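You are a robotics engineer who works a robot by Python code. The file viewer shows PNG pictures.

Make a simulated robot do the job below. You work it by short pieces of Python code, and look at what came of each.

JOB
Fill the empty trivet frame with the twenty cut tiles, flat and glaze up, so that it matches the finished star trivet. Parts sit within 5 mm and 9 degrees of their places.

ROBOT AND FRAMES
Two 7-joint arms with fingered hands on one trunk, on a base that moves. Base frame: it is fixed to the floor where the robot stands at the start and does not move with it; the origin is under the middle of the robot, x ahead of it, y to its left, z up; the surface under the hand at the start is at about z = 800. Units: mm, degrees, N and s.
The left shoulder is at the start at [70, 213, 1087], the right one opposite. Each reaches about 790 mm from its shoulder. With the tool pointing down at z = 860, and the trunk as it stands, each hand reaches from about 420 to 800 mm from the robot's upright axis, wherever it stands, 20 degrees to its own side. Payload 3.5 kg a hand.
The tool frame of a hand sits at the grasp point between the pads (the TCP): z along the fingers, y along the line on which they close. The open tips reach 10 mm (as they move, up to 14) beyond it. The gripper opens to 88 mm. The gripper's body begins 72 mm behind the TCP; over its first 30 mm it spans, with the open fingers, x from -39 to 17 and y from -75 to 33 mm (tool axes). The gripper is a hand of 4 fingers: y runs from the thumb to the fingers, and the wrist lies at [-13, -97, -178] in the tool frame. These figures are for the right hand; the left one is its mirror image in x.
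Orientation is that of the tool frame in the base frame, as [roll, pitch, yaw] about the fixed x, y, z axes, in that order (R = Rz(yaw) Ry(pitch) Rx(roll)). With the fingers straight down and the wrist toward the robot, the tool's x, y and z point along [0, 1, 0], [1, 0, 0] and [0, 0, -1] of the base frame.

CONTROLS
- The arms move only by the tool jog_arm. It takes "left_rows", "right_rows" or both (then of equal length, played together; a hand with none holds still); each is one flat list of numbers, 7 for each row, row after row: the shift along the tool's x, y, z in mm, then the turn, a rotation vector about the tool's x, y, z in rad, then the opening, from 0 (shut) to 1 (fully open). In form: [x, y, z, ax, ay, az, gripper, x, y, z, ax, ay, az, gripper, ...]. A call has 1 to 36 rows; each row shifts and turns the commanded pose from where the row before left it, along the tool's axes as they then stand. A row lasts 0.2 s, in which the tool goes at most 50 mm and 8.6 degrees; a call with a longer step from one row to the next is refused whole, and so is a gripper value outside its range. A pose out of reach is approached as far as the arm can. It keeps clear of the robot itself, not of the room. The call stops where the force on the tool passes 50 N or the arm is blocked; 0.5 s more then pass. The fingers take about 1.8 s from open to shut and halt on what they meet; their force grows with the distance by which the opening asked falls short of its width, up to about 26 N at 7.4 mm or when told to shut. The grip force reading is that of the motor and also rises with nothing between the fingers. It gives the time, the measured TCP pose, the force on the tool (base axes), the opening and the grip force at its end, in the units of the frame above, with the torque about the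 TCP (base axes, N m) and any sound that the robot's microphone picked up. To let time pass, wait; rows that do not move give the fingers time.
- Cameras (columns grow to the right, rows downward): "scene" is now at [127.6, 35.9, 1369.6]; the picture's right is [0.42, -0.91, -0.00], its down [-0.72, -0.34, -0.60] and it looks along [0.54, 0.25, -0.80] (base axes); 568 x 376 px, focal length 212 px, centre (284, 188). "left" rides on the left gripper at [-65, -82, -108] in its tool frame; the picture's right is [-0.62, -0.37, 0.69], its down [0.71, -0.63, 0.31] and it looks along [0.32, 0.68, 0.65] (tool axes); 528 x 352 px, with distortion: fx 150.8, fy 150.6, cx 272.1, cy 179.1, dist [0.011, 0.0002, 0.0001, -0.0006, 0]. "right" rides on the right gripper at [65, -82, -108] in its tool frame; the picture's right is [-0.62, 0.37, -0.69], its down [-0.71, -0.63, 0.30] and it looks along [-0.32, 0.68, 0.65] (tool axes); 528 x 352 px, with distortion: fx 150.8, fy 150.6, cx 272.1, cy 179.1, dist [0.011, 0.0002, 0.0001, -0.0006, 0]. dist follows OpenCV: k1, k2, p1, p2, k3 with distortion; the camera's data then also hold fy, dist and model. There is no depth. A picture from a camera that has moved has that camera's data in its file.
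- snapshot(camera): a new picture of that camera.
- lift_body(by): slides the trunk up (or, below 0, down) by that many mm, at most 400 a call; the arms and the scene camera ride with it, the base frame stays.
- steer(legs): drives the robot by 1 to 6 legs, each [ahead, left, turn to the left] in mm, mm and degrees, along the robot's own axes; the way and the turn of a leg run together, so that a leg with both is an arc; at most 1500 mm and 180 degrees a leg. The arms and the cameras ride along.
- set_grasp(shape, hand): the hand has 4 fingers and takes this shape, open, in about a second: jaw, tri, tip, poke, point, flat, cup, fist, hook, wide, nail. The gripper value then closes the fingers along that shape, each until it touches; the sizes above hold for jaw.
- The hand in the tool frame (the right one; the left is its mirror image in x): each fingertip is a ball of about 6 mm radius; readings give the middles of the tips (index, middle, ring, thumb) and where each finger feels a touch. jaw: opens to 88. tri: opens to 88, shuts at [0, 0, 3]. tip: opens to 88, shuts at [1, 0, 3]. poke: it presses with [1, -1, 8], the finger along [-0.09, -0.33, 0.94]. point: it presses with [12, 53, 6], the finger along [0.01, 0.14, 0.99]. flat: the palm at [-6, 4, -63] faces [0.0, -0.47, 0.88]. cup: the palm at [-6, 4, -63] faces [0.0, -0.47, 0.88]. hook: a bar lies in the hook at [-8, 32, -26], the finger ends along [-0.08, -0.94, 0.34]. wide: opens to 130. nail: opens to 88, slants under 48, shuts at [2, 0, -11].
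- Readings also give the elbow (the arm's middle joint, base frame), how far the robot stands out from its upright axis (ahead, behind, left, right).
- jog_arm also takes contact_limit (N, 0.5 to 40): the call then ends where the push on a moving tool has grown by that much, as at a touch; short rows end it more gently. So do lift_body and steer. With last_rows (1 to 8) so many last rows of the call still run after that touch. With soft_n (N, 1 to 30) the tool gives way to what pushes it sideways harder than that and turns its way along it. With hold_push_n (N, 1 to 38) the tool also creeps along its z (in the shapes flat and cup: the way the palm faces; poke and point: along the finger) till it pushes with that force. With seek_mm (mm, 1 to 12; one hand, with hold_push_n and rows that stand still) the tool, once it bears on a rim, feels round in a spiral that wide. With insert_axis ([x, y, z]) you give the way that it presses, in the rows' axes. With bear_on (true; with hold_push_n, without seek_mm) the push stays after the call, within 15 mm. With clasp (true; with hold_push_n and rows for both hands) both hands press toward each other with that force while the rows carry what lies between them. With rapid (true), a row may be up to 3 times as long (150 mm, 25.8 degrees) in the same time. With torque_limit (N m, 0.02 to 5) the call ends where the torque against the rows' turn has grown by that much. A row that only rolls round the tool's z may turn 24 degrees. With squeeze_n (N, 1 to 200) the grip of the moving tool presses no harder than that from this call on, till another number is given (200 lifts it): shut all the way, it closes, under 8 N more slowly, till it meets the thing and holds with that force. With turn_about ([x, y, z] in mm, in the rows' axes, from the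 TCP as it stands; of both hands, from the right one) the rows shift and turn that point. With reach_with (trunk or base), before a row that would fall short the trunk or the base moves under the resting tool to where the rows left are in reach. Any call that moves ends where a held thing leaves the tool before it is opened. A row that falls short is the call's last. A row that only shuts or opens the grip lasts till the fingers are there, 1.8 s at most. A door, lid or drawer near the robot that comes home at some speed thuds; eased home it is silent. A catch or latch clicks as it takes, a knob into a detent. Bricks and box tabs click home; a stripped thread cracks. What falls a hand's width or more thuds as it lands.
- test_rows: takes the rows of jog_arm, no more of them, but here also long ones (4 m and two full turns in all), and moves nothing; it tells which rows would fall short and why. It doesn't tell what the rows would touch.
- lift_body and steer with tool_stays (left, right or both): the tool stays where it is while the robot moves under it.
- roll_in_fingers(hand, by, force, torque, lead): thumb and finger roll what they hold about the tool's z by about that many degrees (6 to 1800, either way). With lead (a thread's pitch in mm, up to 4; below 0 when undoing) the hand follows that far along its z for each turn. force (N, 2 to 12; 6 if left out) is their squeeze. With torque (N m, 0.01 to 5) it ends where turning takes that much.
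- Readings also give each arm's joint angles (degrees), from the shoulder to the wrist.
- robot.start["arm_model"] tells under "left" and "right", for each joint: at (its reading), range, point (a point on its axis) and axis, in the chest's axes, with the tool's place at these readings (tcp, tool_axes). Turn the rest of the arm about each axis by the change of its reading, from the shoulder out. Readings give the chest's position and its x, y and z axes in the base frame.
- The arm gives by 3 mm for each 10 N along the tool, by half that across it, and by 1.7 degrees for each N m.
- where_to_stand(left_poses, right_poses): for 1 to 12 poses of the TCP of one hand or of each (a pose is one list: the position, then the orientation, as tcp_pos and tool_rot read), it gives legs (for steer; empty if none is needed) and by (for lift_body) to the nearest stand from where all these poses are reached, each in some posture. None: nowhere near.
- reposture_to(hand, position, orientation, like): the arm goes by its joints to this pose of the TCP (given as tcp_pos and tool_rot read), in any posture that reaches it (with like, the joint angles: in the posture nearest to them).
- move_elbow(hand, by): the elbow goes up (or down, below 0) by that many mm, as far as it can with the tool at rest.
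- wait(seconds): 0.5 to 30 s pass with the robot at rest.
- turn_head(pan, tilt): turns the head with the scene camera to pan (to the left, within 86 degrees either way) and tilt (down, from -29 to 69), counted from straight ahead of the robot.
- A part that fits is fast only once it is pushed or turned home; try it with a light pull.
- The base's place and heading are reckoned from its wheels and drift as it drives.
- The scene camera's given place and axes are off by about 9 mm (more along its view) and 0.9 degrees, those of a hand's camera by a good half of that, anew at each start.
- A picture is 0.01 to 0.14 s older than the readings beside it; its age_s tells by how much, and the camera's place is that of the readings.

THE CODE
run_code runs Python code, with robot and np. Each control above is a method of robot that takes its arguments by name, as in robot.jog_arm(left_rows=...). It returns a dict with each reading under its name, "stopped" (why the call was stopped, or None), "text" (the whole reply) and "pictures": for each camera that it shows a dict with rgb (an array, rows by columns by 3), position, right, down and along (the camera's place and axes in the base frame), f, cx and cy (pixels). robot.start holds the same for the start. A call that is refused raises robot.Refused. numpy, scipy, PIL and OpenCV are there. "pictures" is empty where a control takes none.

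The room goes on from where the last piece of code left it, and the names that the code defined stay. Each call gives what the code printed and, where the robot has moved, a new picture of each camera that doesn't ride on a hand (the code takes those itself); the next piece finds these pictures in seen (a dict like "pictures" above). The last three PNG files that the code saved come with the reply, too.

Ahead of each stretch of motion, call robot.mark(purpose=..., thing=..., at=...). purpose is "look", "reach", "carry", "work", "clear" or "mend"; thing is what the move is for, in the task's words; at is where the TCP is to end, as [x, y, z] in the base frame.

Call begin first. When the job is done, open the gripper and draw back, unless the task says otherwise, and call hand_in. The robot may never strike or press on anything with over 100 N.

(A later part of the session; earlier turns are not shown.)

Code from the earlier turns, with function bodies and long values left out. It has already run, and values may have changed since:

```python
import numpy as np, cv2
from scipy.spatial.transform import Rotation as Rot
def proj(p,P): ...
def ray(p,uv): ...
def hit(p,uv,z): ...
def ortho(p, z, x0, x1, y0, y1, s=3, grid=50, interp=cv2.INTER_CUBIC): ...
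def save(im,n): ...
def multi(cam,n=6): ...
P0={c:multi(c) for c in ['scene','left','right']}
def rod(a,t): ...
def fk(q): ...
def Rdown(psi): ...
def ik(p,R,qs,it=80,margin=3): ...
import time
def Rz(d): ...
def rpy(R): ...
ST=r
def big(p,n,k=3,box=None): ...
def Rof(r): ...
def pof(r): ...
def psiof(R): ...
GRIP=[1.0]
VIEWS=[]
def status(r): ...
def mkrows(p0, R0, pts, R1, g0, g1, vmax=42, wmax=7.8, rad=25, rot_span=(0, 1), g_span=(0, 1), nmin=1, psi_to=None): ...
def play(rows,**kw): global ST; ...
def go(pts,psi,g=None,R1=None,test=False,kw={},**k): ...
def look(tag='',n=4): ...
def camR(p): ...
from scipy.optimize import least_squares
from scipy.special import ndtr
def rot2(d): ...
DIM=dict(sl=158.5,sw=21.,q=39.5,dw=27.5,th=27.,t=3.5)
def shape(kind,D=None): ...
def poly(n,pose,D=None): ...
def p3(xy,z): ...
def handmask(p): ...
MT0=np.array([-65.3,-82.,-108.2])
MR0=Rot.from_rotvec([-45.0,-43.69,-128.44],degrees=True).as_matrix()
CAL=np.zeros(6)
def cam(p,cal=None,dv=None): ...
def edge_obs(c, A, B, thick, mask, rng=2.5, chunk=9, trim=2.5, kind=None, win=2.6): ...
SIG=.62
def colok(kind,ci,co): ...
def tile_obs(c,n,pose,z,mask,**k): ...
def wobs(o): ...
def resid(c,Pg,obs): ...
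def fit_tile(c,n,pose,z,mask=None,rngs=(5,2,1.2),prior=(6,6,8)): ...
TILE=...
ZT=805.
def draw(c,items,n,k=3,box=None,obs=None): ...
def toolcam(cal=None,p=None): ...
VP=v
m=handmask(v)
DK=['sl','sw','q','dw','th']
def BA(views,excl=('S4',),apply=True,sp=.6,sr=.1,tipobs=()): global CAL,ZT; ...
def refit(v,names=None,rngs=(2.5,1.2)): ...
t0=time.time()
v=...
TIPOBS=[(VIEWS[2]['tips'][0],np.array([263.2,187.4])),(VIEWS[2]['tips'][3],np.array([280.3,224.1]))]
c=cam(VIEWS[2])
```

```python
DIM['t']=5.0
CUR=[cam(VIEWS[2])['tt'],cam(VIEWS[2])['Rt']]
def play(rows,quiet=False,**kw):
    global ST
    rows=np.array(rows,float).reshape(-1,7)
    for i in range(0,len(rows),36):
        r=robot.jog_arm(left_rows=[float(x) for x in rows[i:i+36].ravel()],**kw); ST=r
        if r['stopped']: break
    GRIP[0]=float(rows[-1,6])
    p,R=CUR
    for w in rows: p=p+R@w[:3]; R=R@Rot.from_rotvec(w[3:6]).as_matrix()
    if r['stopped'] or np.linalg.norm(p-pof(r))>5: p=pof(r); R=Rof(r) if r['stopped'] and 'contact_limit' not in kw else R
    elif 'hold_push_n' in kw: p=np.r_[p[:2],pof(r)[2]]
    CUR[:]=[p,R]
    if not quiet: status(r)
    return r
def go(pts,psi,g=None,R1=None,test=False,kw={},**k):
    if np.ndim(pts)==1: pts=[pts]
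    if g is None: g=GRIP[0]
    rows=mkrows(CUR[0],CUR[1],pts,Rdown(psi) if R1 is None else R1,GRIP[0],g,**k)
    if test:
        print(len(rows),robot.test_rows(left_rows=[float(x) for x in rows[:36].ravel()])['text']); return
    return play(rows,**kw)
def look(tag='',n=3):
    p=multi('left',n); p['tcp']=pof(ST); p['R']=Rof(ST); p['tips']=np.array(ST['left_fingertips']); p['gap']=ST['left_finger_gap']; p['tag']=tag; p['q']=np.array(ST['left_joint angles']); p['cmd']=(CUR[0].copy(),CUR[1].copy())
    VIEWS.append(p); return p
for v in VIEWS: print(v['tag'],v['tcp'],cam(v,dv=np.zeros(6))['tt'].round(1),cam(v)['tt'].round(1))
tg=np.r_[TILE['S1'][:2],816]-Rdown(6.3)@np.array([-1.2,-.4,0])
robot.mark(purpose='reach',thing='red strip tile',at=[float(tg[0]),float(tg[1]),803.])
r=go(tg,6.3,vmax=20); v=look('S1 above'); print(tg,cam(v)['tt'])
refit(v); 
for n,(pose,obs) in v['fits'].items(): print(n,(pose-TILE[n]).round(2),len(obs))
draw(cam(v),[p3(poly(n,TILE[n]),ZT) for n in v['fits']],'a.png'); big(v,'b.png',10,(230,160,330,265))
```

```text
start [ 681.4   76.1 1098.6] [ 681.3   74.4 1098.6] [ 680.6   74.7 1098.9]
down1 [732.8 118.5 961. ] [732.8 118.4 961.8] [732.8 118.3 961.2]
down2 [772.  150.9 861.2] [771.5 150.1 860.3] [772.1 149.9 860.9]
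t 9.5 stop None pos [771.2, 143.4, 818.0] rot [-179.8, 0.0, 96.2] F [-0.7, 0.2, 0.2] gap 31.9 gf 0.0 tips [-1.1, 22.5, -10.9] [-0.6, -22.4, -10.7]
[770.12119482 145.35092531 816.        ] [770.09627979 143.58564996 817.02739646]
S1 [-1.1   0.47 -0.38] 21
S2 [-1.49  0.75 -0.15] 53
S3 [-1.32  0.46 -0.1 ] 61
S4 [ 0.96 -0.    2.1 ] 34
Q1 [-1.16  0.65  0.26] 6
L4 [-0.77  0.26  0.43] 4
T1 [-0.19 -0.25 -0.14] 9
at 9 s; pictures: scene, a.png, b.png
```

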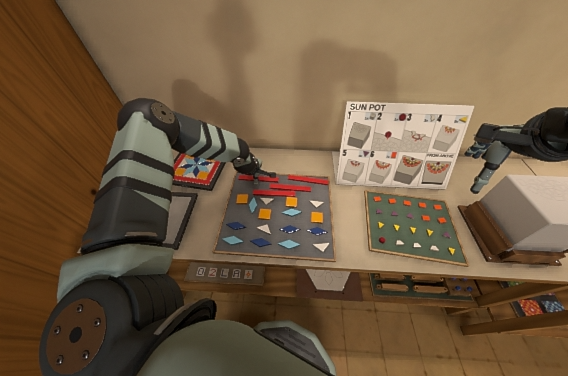

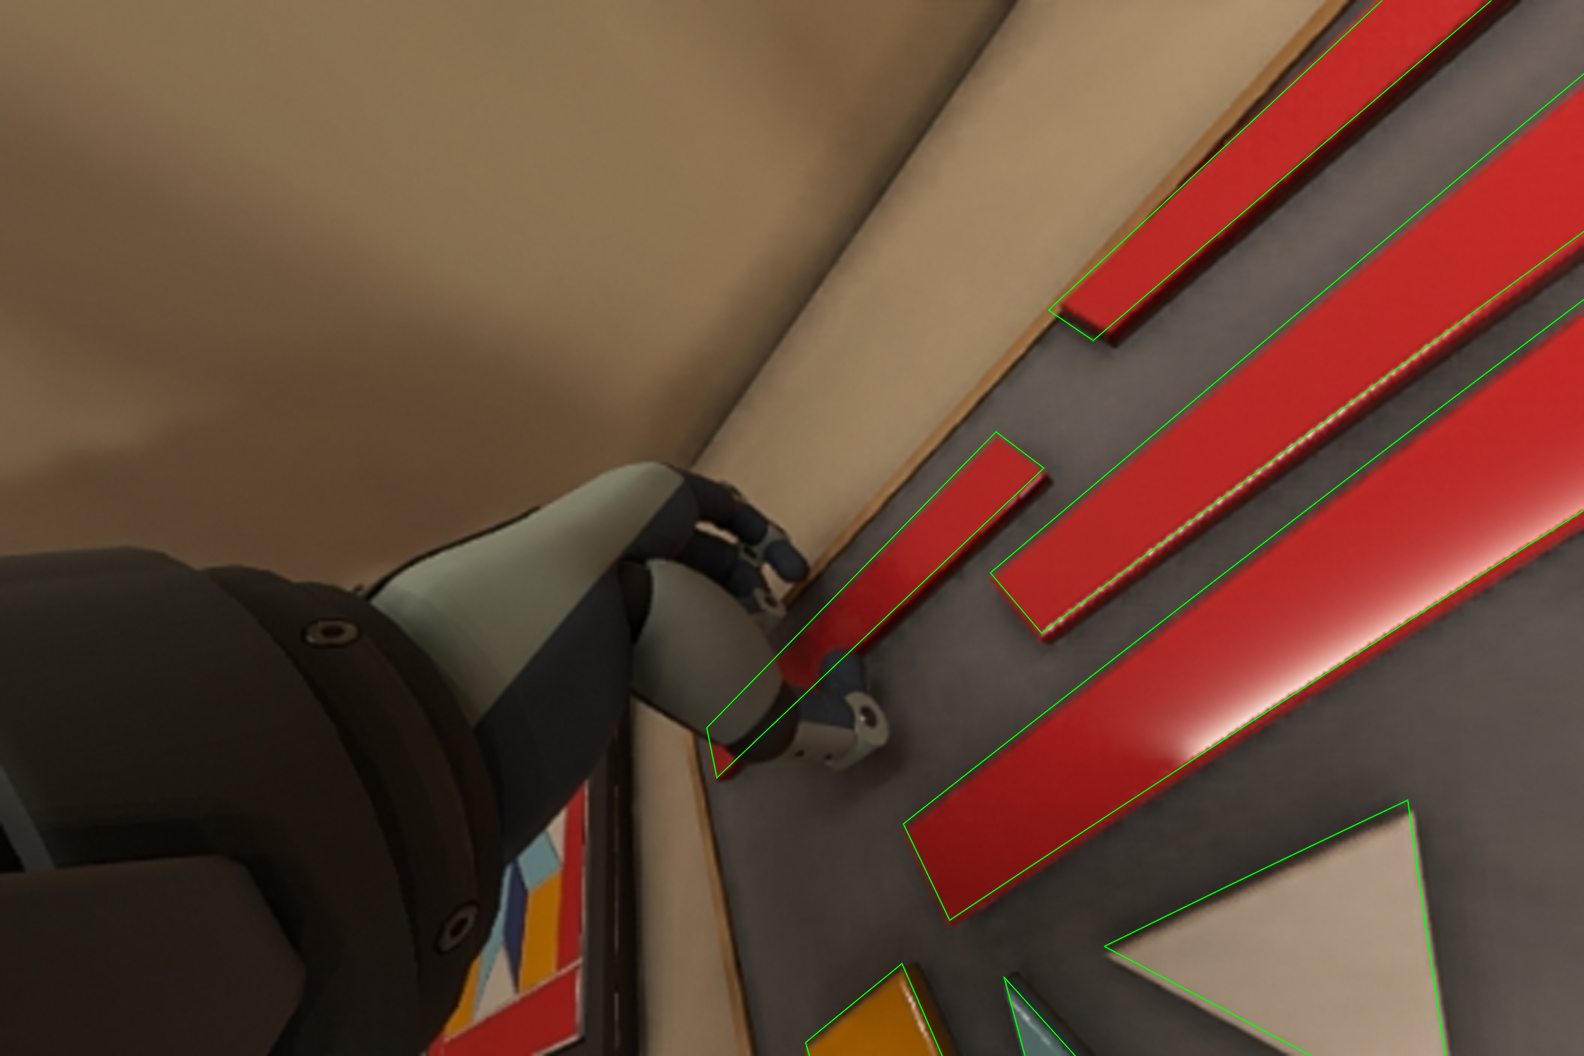

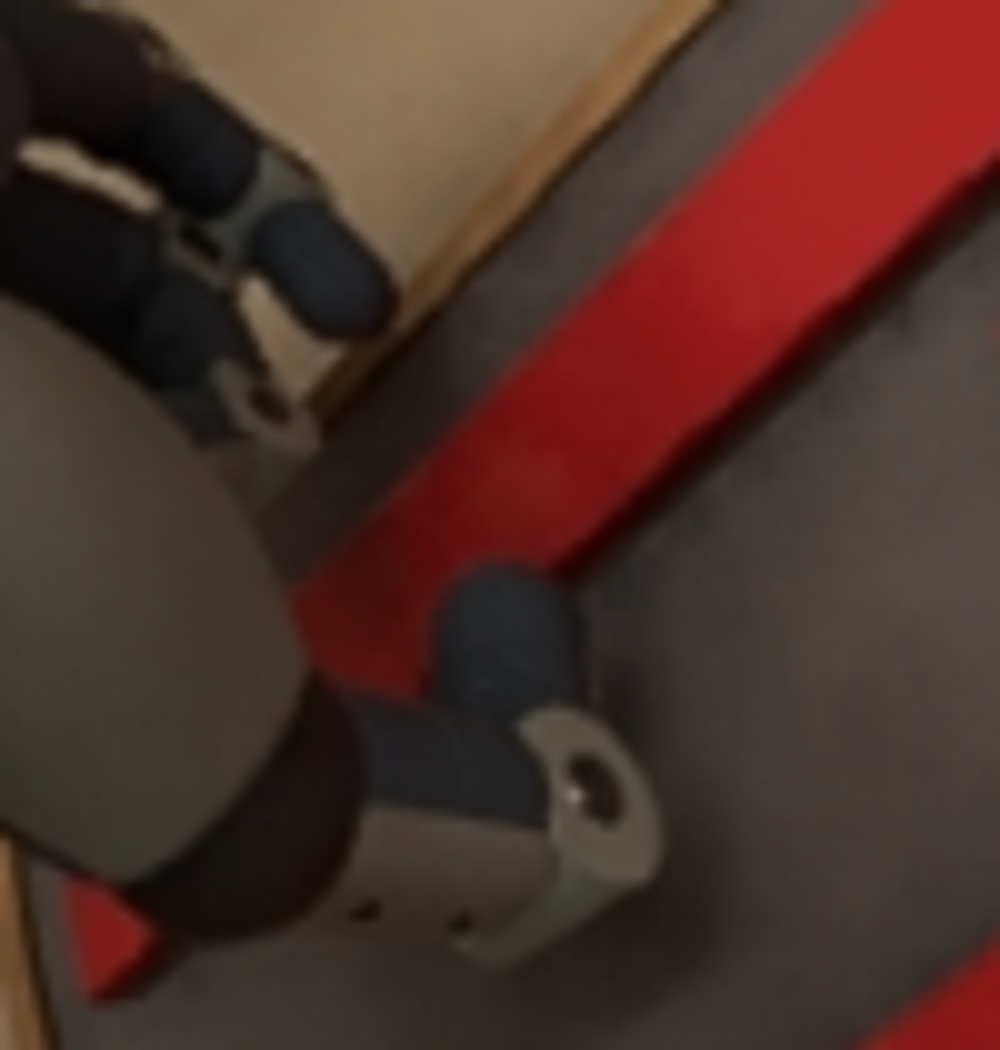

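```python
def locate(v,names,zs=None,rngs=(3,1.2),sp=.8,sr=.15,extra=None):
    m=handmask(v); dv=v.get('dv',np.zeros(6))
    for rg in rngs:
        c=cam(v,dv=dv); items=[]
        for n in names:
            z=ZT if zs is None else zs[n]
            obs=tile_obs(c,n,TILE[n],z,m,rng=rg)
            if obs: items.append((p3(poly(n,TILE[n]),z),obs,np.array([wobs(o) for o in obs])))
        def f(x):
            c=cam(v,dv=x); return np.concatenate([x/([sp]*3+[sr]*3)]+[resid(c,Pg,o)*w*.6 for Pg,o,w in items])
        s=least_squares(f,dv,loss='soft_l1',f_scale=1.5); dv=s.x
    v['dv']=dv; return dv,np.std(s.fun)
v=VIEWS[-1]
print(locate(v,[n for n in TILE if n!='S4']))
TIPOBS+=[(v['tips'][0],np.array([263.7,187.8])),(v['tips'][3],np.array([280.2,223.1]))]
for w in VIEWS: refit(w)
BA(VIEWS,tipobs=TIPOBS)
c=cam(v); CUR[:]=[c['tt'],c['Rt']]
print(c['tt'],TILE['S1'],c['Rt'].T@(np.r_[TILE['S1'][:2],ZT]-c['tt']))
```

```text
(array([ 1.20298934, -0.47315641,  0.11281089, -0.07776503, -0.05242583,  0.06340631]), np.float64(0.6294575949907456))
rms 0.54 cal [-0.72 -2.05 -4.83 -0.34 -0.01 -1.32] [1.05 1.43 1.63 0.26 0.19 0.34] z 813.99 1.78 dims [157.23  20.56  38.4   26.76  26.38] [0.55 0.08 0.14 0.13 0.1 ]
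  start [-0.52  0.2   0.03  0.02  0.04 -0.01]
  down1 [-0.21  0.09 -0.72  0.03 -0.02 -0.05]
  down2 [ 0.15 -0.04  0.58 -0.01 -0.07  0.05]
  S1 above [ 0.62 -0.26  0.05 -0.04  0.02  0.04]
[770.72003785 143.322341   817.07488659] [768.95278373 144.41836727   6.50134771] [ 1.28570416 -1.63749702  3.08285019]
at 9 s; pictures: none, as the robot has not moved
```

```python
DIM.update(sl=157.07,sw=20.5,q=38.5,dw=26.78,th=26.47)
g=GRIP[0]
r=play([[2.3,-1.4,4,0,0,0,g],[0,0,3,0,0,0,g]],contact_limit=3)
r=play([[0,0,0,0,0,0,g]]*5,hold_push_n=3); print(r['text'][:900])
v=look('S1 touch'); print(locate(v,['S1','S2','S3','T1','Q1','L4'],sp=1.5)); c=cam(v); print(c['tt'],c['Rt'].T@(np.r_[TILE['S1'][:2],ZT]-c['tt']))
big(v,'b.png',10,(230,160,330,265))
```

```text
t 10.2 stop None pos [768.9, 148.8, 810.1] rot [-179.9, -0.1, 96.2] F [-0.4, -0.3, -0.4] gap 31.9 gf 0.1 tips [-1.1, 22.5, -10.9] [-0.6, -22.4, -10.7]
t 11.7 stop None pos [769.6, 147.3, 803.6] rot [179.9, 0.0, 96.3] F [-0.6, -0.2, 1.2] gap 31.8 gf 0.0 tips [-0.6, 21.4, -11.4] [-0.6, -22.4, -10.7]
clock: 11.7
left_tcp_pos: [769.6, 147.3, 803.6]
left_tool_rot: [179.9, 0.0, 96.3]
left_ft_force: [-0.6, -0.2, 1.2]
left_mean force: [-0.06, 0.3, 0.11]
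left_wrist_torque: [0.01, -0.01, 0.01]
left_finger_gap: 31.8
left_gripper_force: 0.0
left_shape: nail
left_fingertips: [[-0.6, 21.4, -11.4], [7.2, -2.8, -38.4], [20.4, -6.0, -46.7], [-0.6, -22.4, -10.7]]
left_touch: [[-1.1, 27.1, -7.5], -, -, -]
left_joint angles: [107.6, 37.6, 24.7, 86.8, 24.1, 18.7, -19.5]
left_elbow: [516.1, 237.4, 1213.8]
right_tcp_pos: [575.5, -349.2, 1160.6]
right_tool_rot: [-179.9, 0.1, 74.6]
right_ft_force: [-0.3, 0.0, -0.5]
right_mean force: [-0.08, -0.11, -0.13]
right_wrist_torque: [0.01, -0.01, -0.03]
right_finger_gap: 87.5
right_gripper_force: 0.0
right_shape: jaw
right_fingertips: [[4.4, 49.6, 2.4], [-9.0, 49.1, 2.6], [-22.9, 50.2, -0.4], [-0.4, -50.6, 0.7]]
right_joint angles: [170.1, -11.0, -5.1, 108.0, -12.
(array([ 0.90079438, -0.08069716, -0.37154589, -0.03594009,  0.06540349,  0.00946399]), np.float64(0.5013231657908189))
[769.26944671 146.53511694 804.05810307] [-2.08540135 -0.54483175 -9.92905216]
at 12 s; pictures: scene, b.png
```

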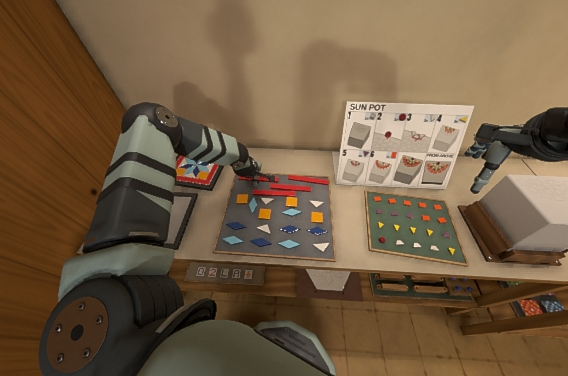

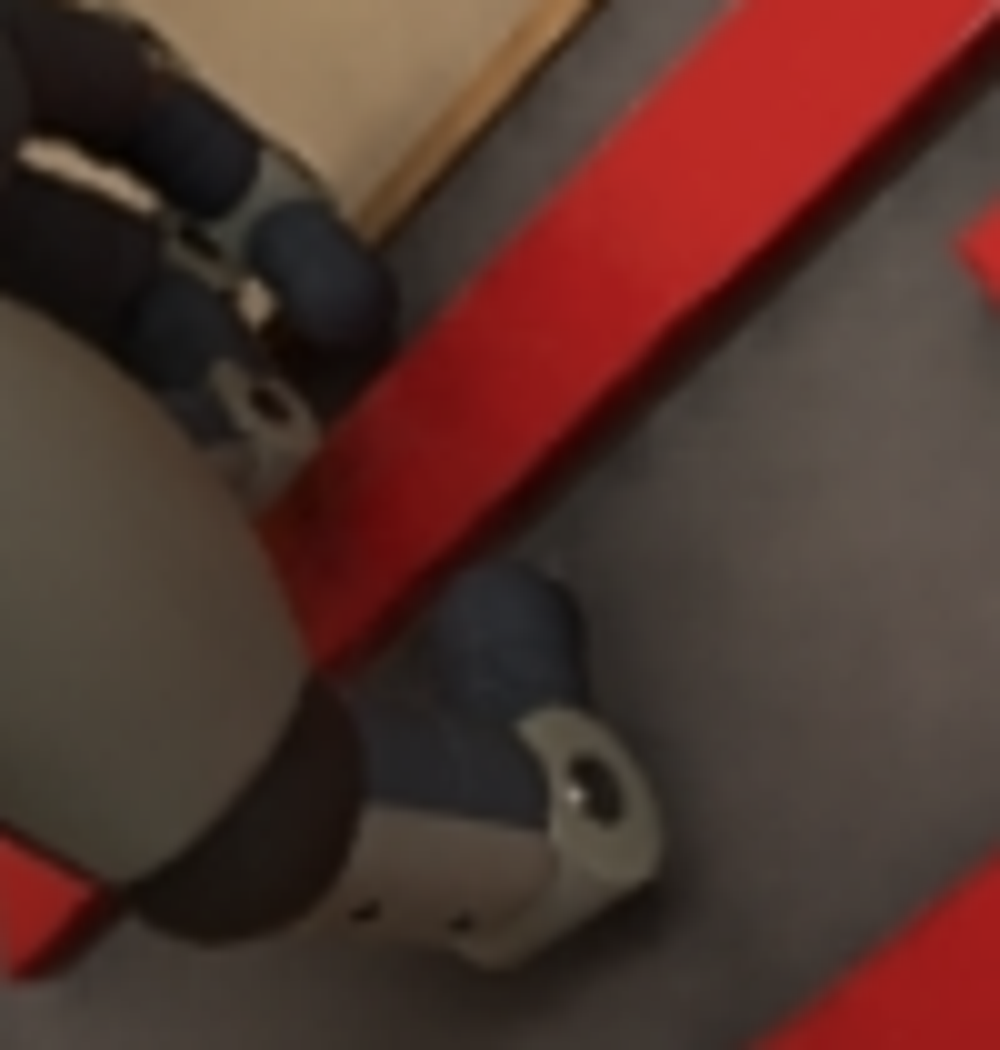

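```python
CUR[:]=[c['tt'],c['Rt']]
r=play([[-1,-1.5,0,0,0,0,g]]+[[0,0,0,0,0,0,g]]*4,hold_push_n=3); print(r.get('left_touch'),r.get('left_mean force'))
v=look('S1 touch2'); print(locate(v,['S1','S2','S3','T1','Q1','L4'],sp=1.5)); c=cam(v); print(c['tt'],c['Rt'].T@(np.r_[TILE['S1'][:2],ZT]-c['tt']))
big(v,'a.png',10,(230,160,330,265))
```

```text
t 13.0 stop None pos [767.5, 145.7, 803.9] rot [179.8, 0.1, 96.3] F [-0.6, -0.6, 3.7] gap 31.6 gf 0.0 tips [-0.9, 22.0, -10.2] [-0.6, -22.4, -10.7]
[[-3.0, 23.9, -4.8], None, None, None] [-0.46, 0.1, 3.1]
(array([ 0.69969516,  1.46100344, -0.15449713, -0.07333027,  0.05862766,  0.11561819]), np.float64(0.4151740173773563))
[767.9154797  145.39166706 804.22660998] [-1.10141136  0.95491691 -9.75860227]
at 13 s; pictures: scene, a.png
```

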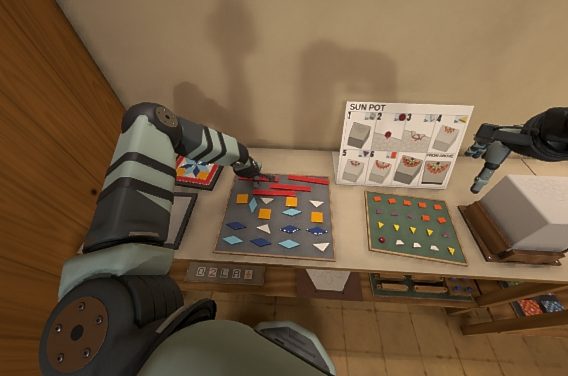

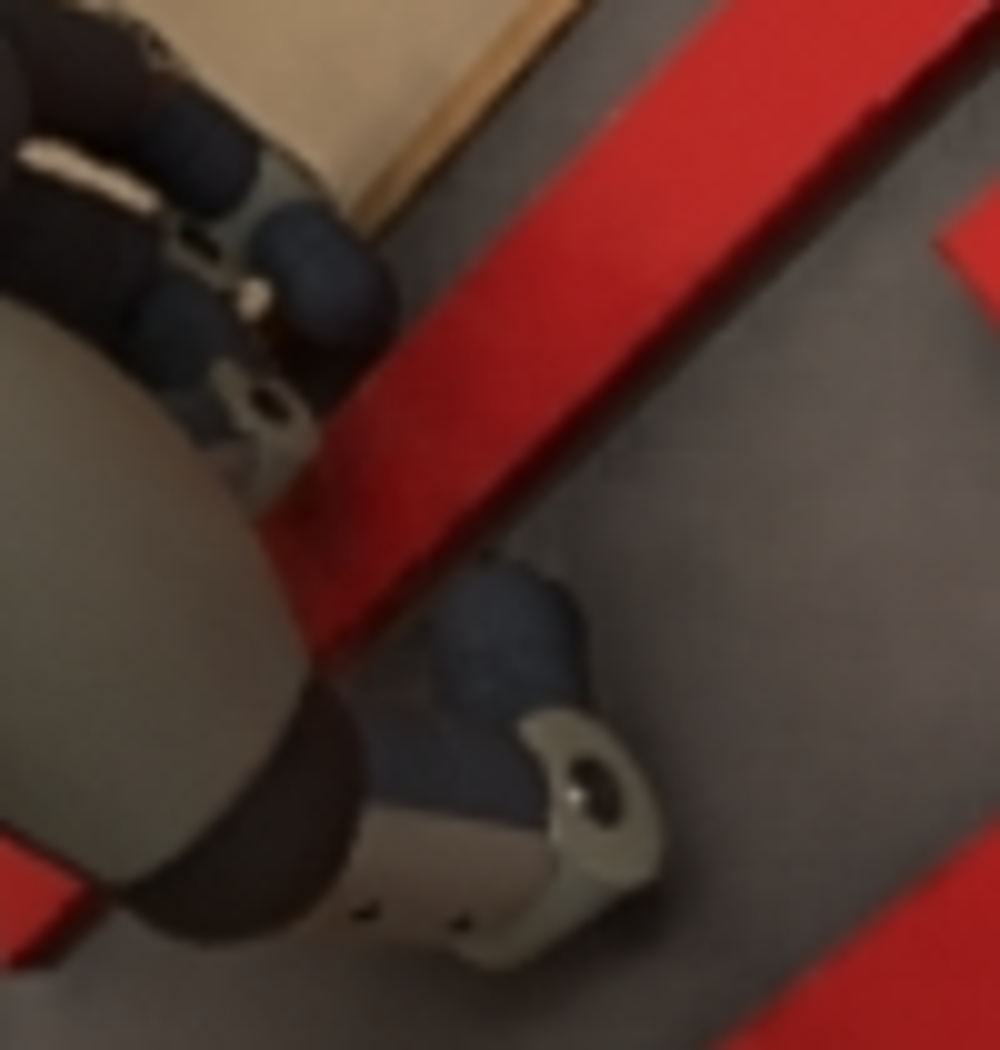

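```python
CUR[:]=[c['tt'],c['Rt']]
r=play([[0,0,0,0,0,0,0]]*2,hold_push_n=3,squeeze_n=5); print(r.get('left_touch'),r.get('left_mean force'))
v=look('S1 shut'); print(locate(v,['S2','S3','T1','Q1','L4'],sp=1.5)); c=cam(v); print(c['tt'])
big(v,'a.png',10,(230,160,330,265))
CUR[:]=[c['tt'],c['Rt']]
robot.mark(purpose='carry',thing='red strip tile',at=[620.,450.,810.])
r=play([[0,0,-8,0,0,0,0]]*3); print(r.get('left_touch'))
v=look('S1 lifted'); print(locate(v,['S2','S3','T1','Q1','L4'],sp=1.5)); c=cam(v); print(c['tt'])
big(v,'b.png',10,(230,160,330,265)); big(v,'c.png')
```

```text
t 14.7 stop None pos [768.7, 146.0, 803.0] rot [179.8, 0.1, 96.3] F [0.7, -0.2, 3.2] gap 17.3 gf 5.0 tips [-1.7, 14.3, -10.3] [-1.6, -16.1, -12.4]
[[-2.2, 9.9, -7.8], None, None, [-1.6, -10.5, -12.2]] [0.65, -0.04, 2.47]
(array([ 0.17942184,  0.25600925, -0.70274915, -0.10034897,  0.01733683, -0.01507949]), np.float64(0.3787092462228436))
[767.76165104 145.66163762 803.5051243 ]
t 15.7 stop None pos [767.9, 146.5, 825.8] rot [179.9, 0.1, 96.3] F [-0.1, 0.8, 0.0] gap 15.8 gf 5.0 tips [-2.2, 12.8, -9.5] [-1.6, -16.1, -12.4]
[[-2.2, 9.8, -10.0], None, None, [-1.9, -10.9, -10.6]]
(array([-0.06678314,  0.10709254,  0.34557251, -0.05095847, -0.08089596,  0.08448491]), np.float64(0.4849782592858447))
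[767.62084424 146.31708184 825.48523879]
at 16 s; pictures: scene, a.png, b.png, c.png
```

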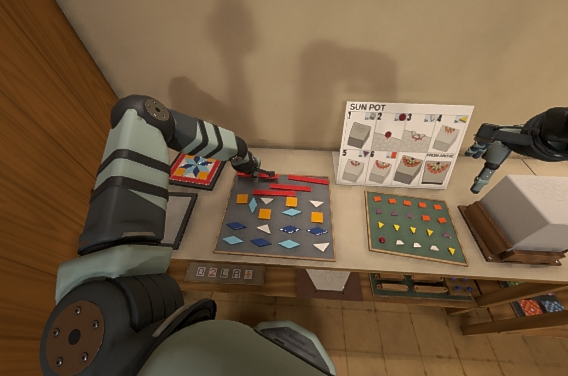

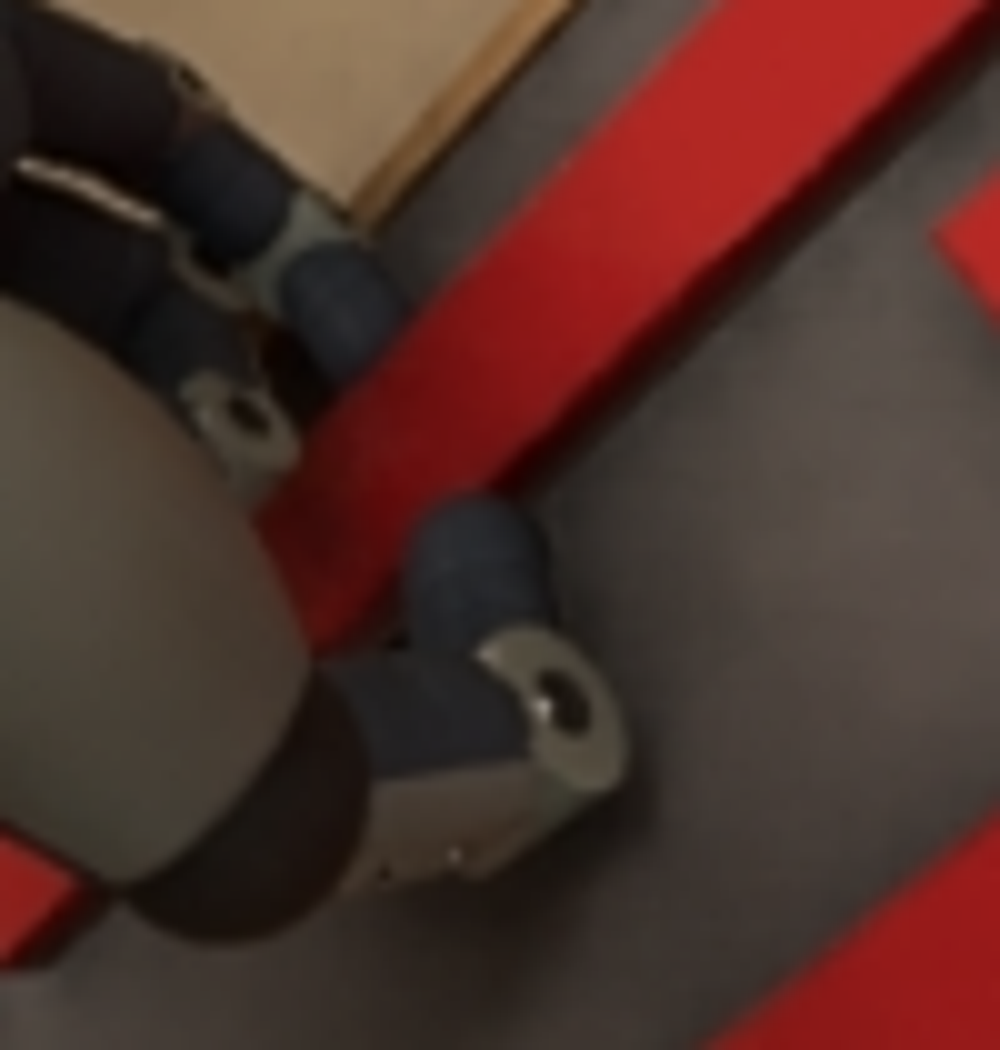

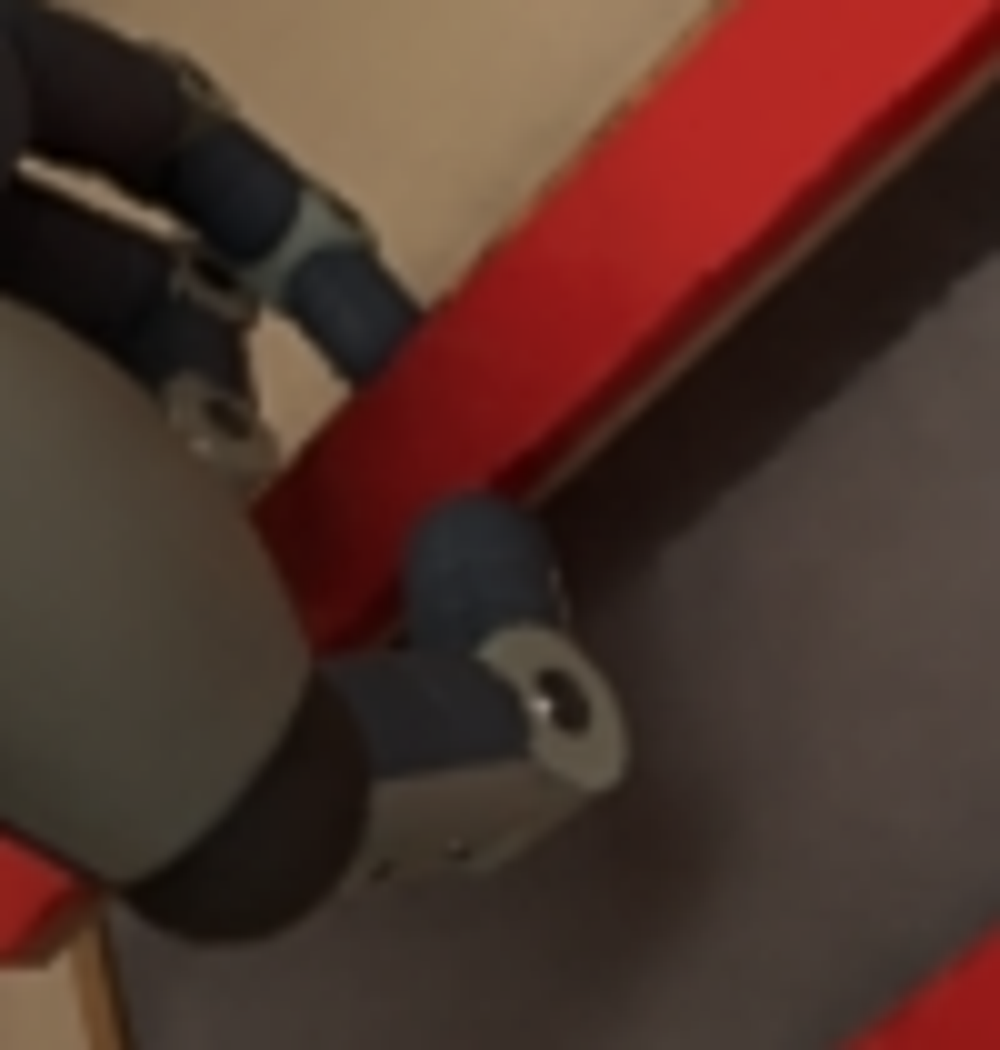

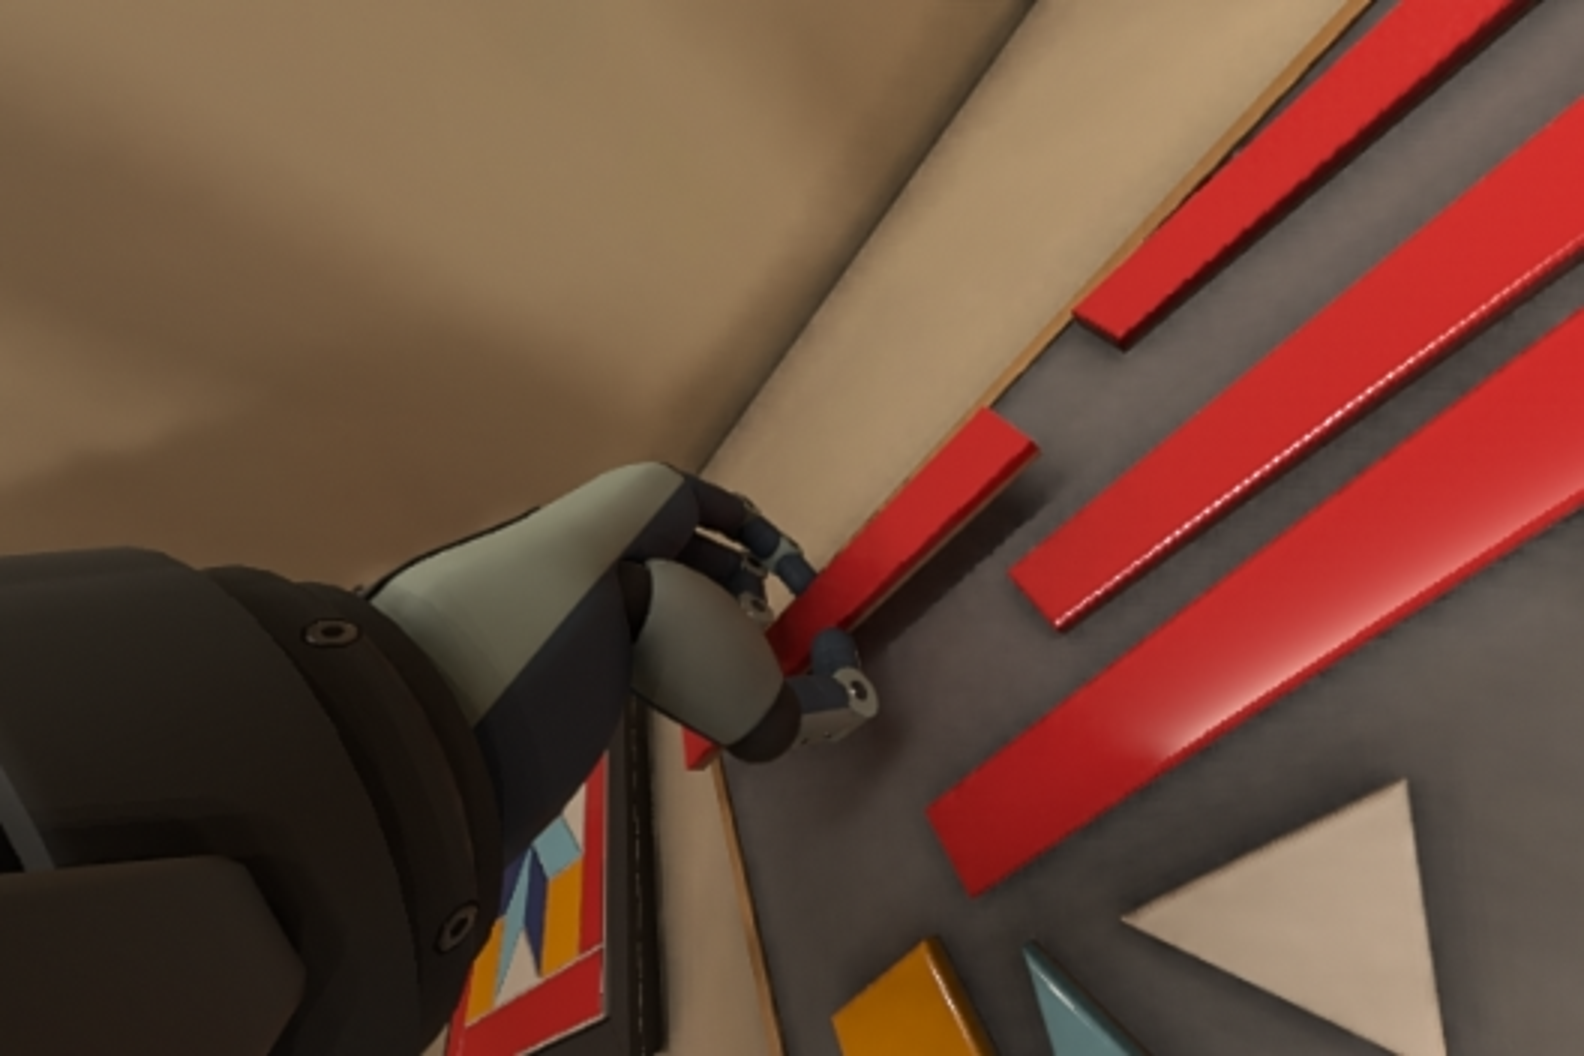

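```python
CUR[:]=[c['tt'],c['Rt']]
del TILE['S1']
r=go([[760,170,850],[625,430,850],[606,458,830]],8.2,vmax=40)
v=look('S1 over frame'); c=cam(v); print(c['tt'])
big(v,'a.png'); save(ortho(c,813,410,680,320,590,s=4),'b.png')
```

```text
t 18.4 stop None pos [606.1, 459.1, 831.6] rot [-180.0, 0.0, 98.2] F [0.3, -0.4, -0.6] gap 15.9 gf 5.2 tips [-2.6, 13.5, -10.9] [-3.5, -16.4, -11.2]
[605.92977426 456.53206818 832.49950102]
at 18 s; pictures: scene, a.png, b.png
```

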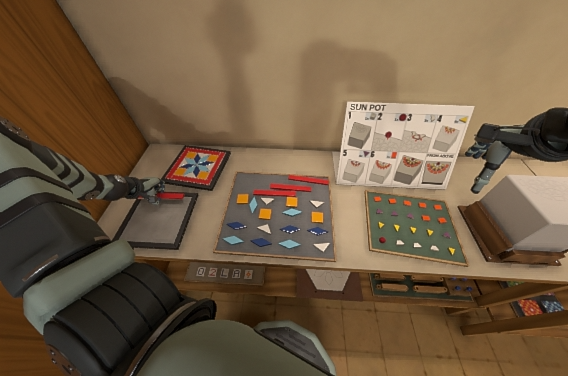

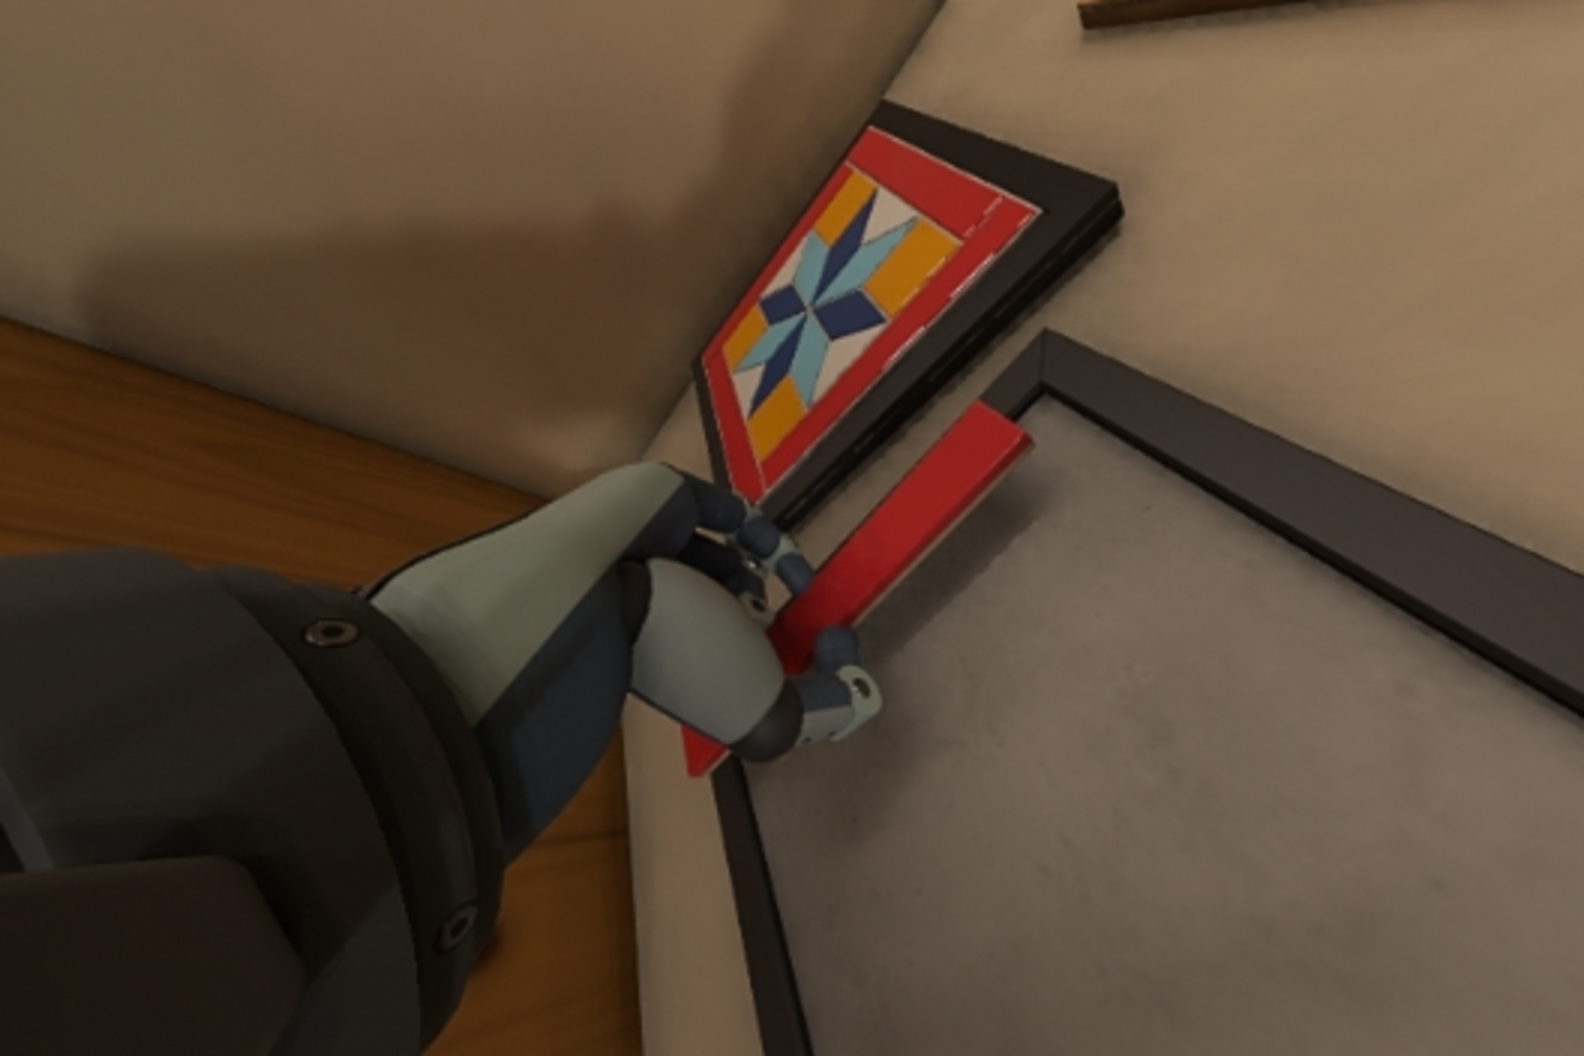

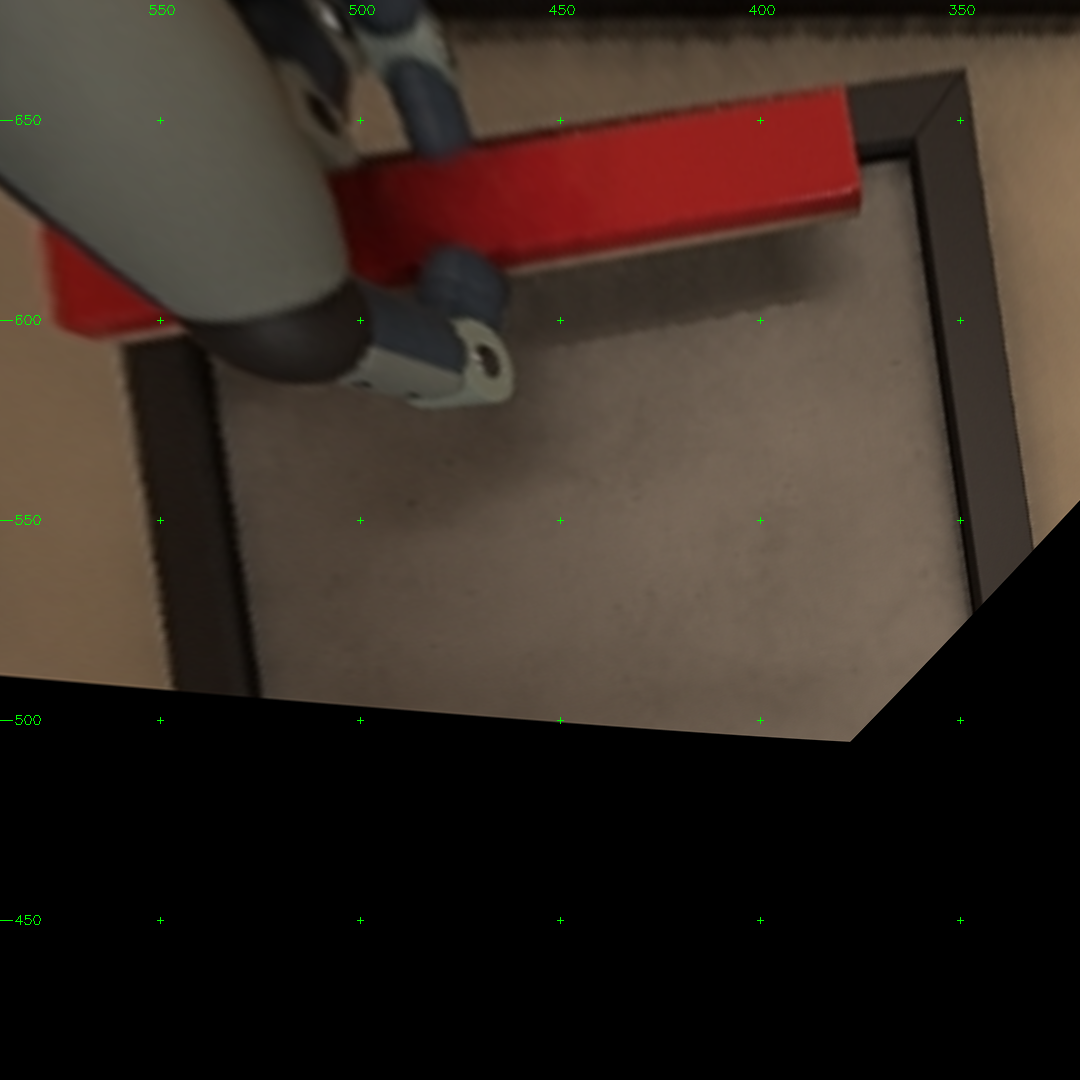

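```python
_colok=colok
def colok(kind,ci,co):
    if kind=='I': return ci.sum()>1.35*co.sum()+15 and abs(ci[0]-ci[1])<.35*ci[0] and ci[0]>=ci[2] and abs(co[0]-co[1])<.3*co[0]+8
    if kind=='O': return co.sum()>1.3*ci.sum()+15 and abs(ci[0]-ci[1])<.3*ci[0]+8 and co[1]>.6*co[0]
    return _colok(kind,ci,co)
FR=dict(x=543.,y=437.,th=8.2,zf=810.,zt=815.,wi=91.,wo=106.)
def fsq(F,w): return np.array([[w,-w],[w,w],[-w,w],[-w,-w]])@rot2(F['th']).T+[F['x'],F['y']]
def facing(c,A,B):
    e=B-A; return (c['position'][:2]-A[:2])@np.array([e[1],-e[0]])>0   # camera on the outer side
def frame_obs(c,mask,rng=2.5,F=None,inner=True):
    F=F or FR; out=[]
    I=fsq(F,F['wi']); O=fsq(F,F['wo'])
    for i in range(4):
        A,B=I[i],I[(i+1)%4]; zk='zt' if facing(c,A,B) else 'zf'
        if inner is True or (inner and i in inner):
          for o in edge_obs(c,p3(A,F[zk]),p3(B,F[zk]),0,mask,rng=rng,kind='I',chunk=14,win=2.): o.update(e=i,wk='wi',zk=zk); out.append(o)
        A,B=O[i],O[(i+1)%4]
        if not facing(c,A,B):
            for o in edge_obs(c,p3(A,F['zt']),p3(B,F['zt']),0,mask,rng=rng,kind='O',chunk=14): o.update(e=i,wk='wo',zk='zt'); out.append(o)
    return out
def fresid(c,F,obs):
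    sq={k:fsq(F,F[k]) for k in ('wi','wo')}
    P=np.array([np.r_[sq[o['wk']][o['e']]*(1-o['t'])+sq[o['wk']][(o['e']+1)%4]*o['t'],F[o['zk']]] for o in obs])
    return np.sum((proj(c,P)-np.array([o['uv'] for o in obs]))*np.array([o['n'] for o in obs]),1)
def fitF(views,keys,rng):
    obs=[frame_obs(cam(v),v.get('mask',handmask(v)),rng) for v in views]; nk=len(keys)
    x0=np.r_[[FR[k] for k in keys],np.concatenate([v.get('dv',np.zeros(6)) for v in views])]
    def f(x):
        F=dict(FR); F.update(zip(keys,x[:nk])); out=[(x[:nk]-x0[:nk])/10]
        for i,v in enumerate(views):
            dv=x[nk+6*i:nk+6*i+6]; out.append((dv-v.get('dv0',0))/np.array([.6]*3+[.1]*3))
            if obs[i]: out.append(fresid(cam(v,dv=dv),F,obs[i])/.25)
        return np.concatenate(out)
    s=least_squares(f,x0,loss='soft_l1',f_scale=1.5); FR.update(zip(keys,s.x[:nk]))
    sd=np.sqrt(np.diag(np.linalg.inv(s.jac.T@s.jac)))
    for i,v in enumerate(views): v['dv']=s.x[nk+6*i:nk+6*i+6]
    print({k:round(float(FR[k]),2) for k in FR},sd[:nk].round(2),np.std(s.fun).round(2),[len(o) for o in obs],[v['dv'].round(2) for v in views]); return obs
def heldP(n,h): return p3(shape(n[0]),0)@(Rz(h[3])@Rot.from_euler('xy',h[4:6],degrees=True).as_matrix()).T+h[:3]
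# "level" hand frame: X along tool y, Y along tool x, Z up
LV=Rdown(0)
def levelcam(v,cal=None):
    c=toolcam(cal,v)
    for k in ('position','right','down','along'): c[k]=LV@c[k]
    return c
def fit_held(v,n,h0,prior=(2,4,.7,6,4,4),rngs=(4,2,1.2),mask=None):
    c=levelcam(v); m=handmask(v) if mask is None else mask; h=np.array(h0,float)
    for rg in rngs:
        Pg=heldP(n,h); obs=[]
        for i in range(len(Pg)):
            for o in edge_obs(c,Pg[i],Pg[(i+1)%len(Pg)],DIM['t'],m,rng=rg,kind=n[0],chunk=6,trim=2): o.update(e=i); obs.append(o)
        if len(obs)<3: return h,obs,None
        w=np.array([wobs(o) for o in obs])
        s=least_squares(lambda x:np.r_[resid(c,heldP(n,x),obs)*w,(x-h0)/prior],h,loss='soft_l1',f_scale=1.5); h=s.x
    return h,obs,np.r_[np.sqrt(np.diag(np.linalg.inv(s.jac.T@s.jac))),np.std(resid(c,heldP(n,h),obs))]
def handmask(p,grow=0):
    m=np.zeros(p['rgb'].shape[:2],np.uint8)
    if 'tips' not in p: return m
    pg=np.array([(0,183),(45,180),(62,187),(80,187),(118,195),(128,189),(178,167),(205,154),(219,152),(234,156),(248,163),(250,185),(259,194),(262,206),(258,213),(262,226),(268,236),(266,247),(260,253),(250,255),(241,251),(211,232),(208,251),(196,271),(170,291),(166,313),(142,352),(0,352)],np.int32)
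    cv2.fillPoly(m,[pg],1)
    pc=toolcam(None,p)
    it=proj(pc,p['tips'][0]); th=proj(pc,p['tips'][3]); I=lambda a:tuple(int(round(x)) for x in a)
    cv2.line(m,(243,170),I(it),1,15)
    if p['gap']>75: cv2.line(m,(265,238),I(th),1,32)
    else:
        j=th+np.array([7,17]); cv2.line(m,I(j),I(th),1,17); cv2.line(m,(258,238),I(j),1,21)
    if grow: m=cv2.dilate(m,np.ones((2*grow+1,2*grow+1),np.uint8))
    return m
for v in VIEWS[-3:]:
    h,obs,sd=fit_held(v,'S',[-.5,-1.5,10.5,0,0,0]); print(v['tag'],h.round(2),sd.round(2),len(obs))
draw(levelcam(v),[heldP('S',h)],'a.png',8,(215,120,360,270),obs)
def polymask(c,Pg,m,grow=3,thick=5):
    Q=np.concatenate([Pg[i]+(Pg[(i+1)%len(Pg)]-Pg[i])*np.linspace(0,1,6)[:,None] for i in range(len(Pg))]); U=proj(c,np.r_[Q,Q-[0,0,thick]])
    mm=np.zeros_like(m); cv2.fillConvexPoly(mm,cv2.convexHull(U.round().astype(np.int32)),1)
    if grow: mm=cv2.dilate(mm,np.ones((2*grow+1,2*grow+1),np.uint8))
    return m|mm
v['mask']=polymask(levelcam(v),heldP('S',h),handmask(v)); HELD=h
FR['x']=550.; FR['y']=440
fitF([v],['x','y','th'],6); fitF([v],['x','y','th','wo','zf'],3); obs=fitF([v],['x','y','th','wo','zf'],1.5)
draw(cam(v),[p3(fsq(FR,FR['wi']),FR['zf']),p3(fsq(FR,FR['wi']),FR['zt']),p3(fsq(FR,FR['wo']),FR['zt'])],'b.png',obs=obs[0])
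```

```text
S1 shut [ 0.79 -1.51 10.72  0.07  0.2   0.03] [0.46 0.19 0.54 0.43 0.52 0.74 0.16] 34
S1 lifted [ 1.24 -1.59 10.12 -1.26  0.18  2.09] [0.54 0.19 0.61 0.48 0.57 0.87 0.33] 33
S1 over frame [-0.32 -1.44 10.47 -1.4  -4.15  5.22] [0.58 0.17 0.67 1.34 1.35 0.76 0.42] 29
{'x': 515.64, 'y': 437.81, 'th': 7.94, 'zf': 810.0, 'zt': 815.0, 'wi': 91.0, 'wo': 106.0} [5.9  1.21 0.13] 2.43 [42] [array([ 0.05,  0.01, -2.34,  1.43,  0.15, -0.  ])]
{'x': 516.1, 'y': 436.73, 'th': 8.1, 'zf': 810.38, 'zt': 815.0, 'wi': 91.0, 'wo': 107.18} [9.83 1.53 0.12 0.13 0.26] 0.29 [38] [array([-0.  ,  0.  , -0.45, -0.03,  0.06, -0.  ])]
{'x': 516.1, 'y': 436.72, 'th': 8.11, 'zf': 810.39, 'zt': 815.0, 'wi': 91.0, 'wo': 107.18} [9.9  1.54 0.12 0.13 0.26] 0.3 [38] [array([-0.  ,  0.  , -0.44, -0.03,  0.07, -0.  ])]
at 18 s; pictures: a.png, b.png
```

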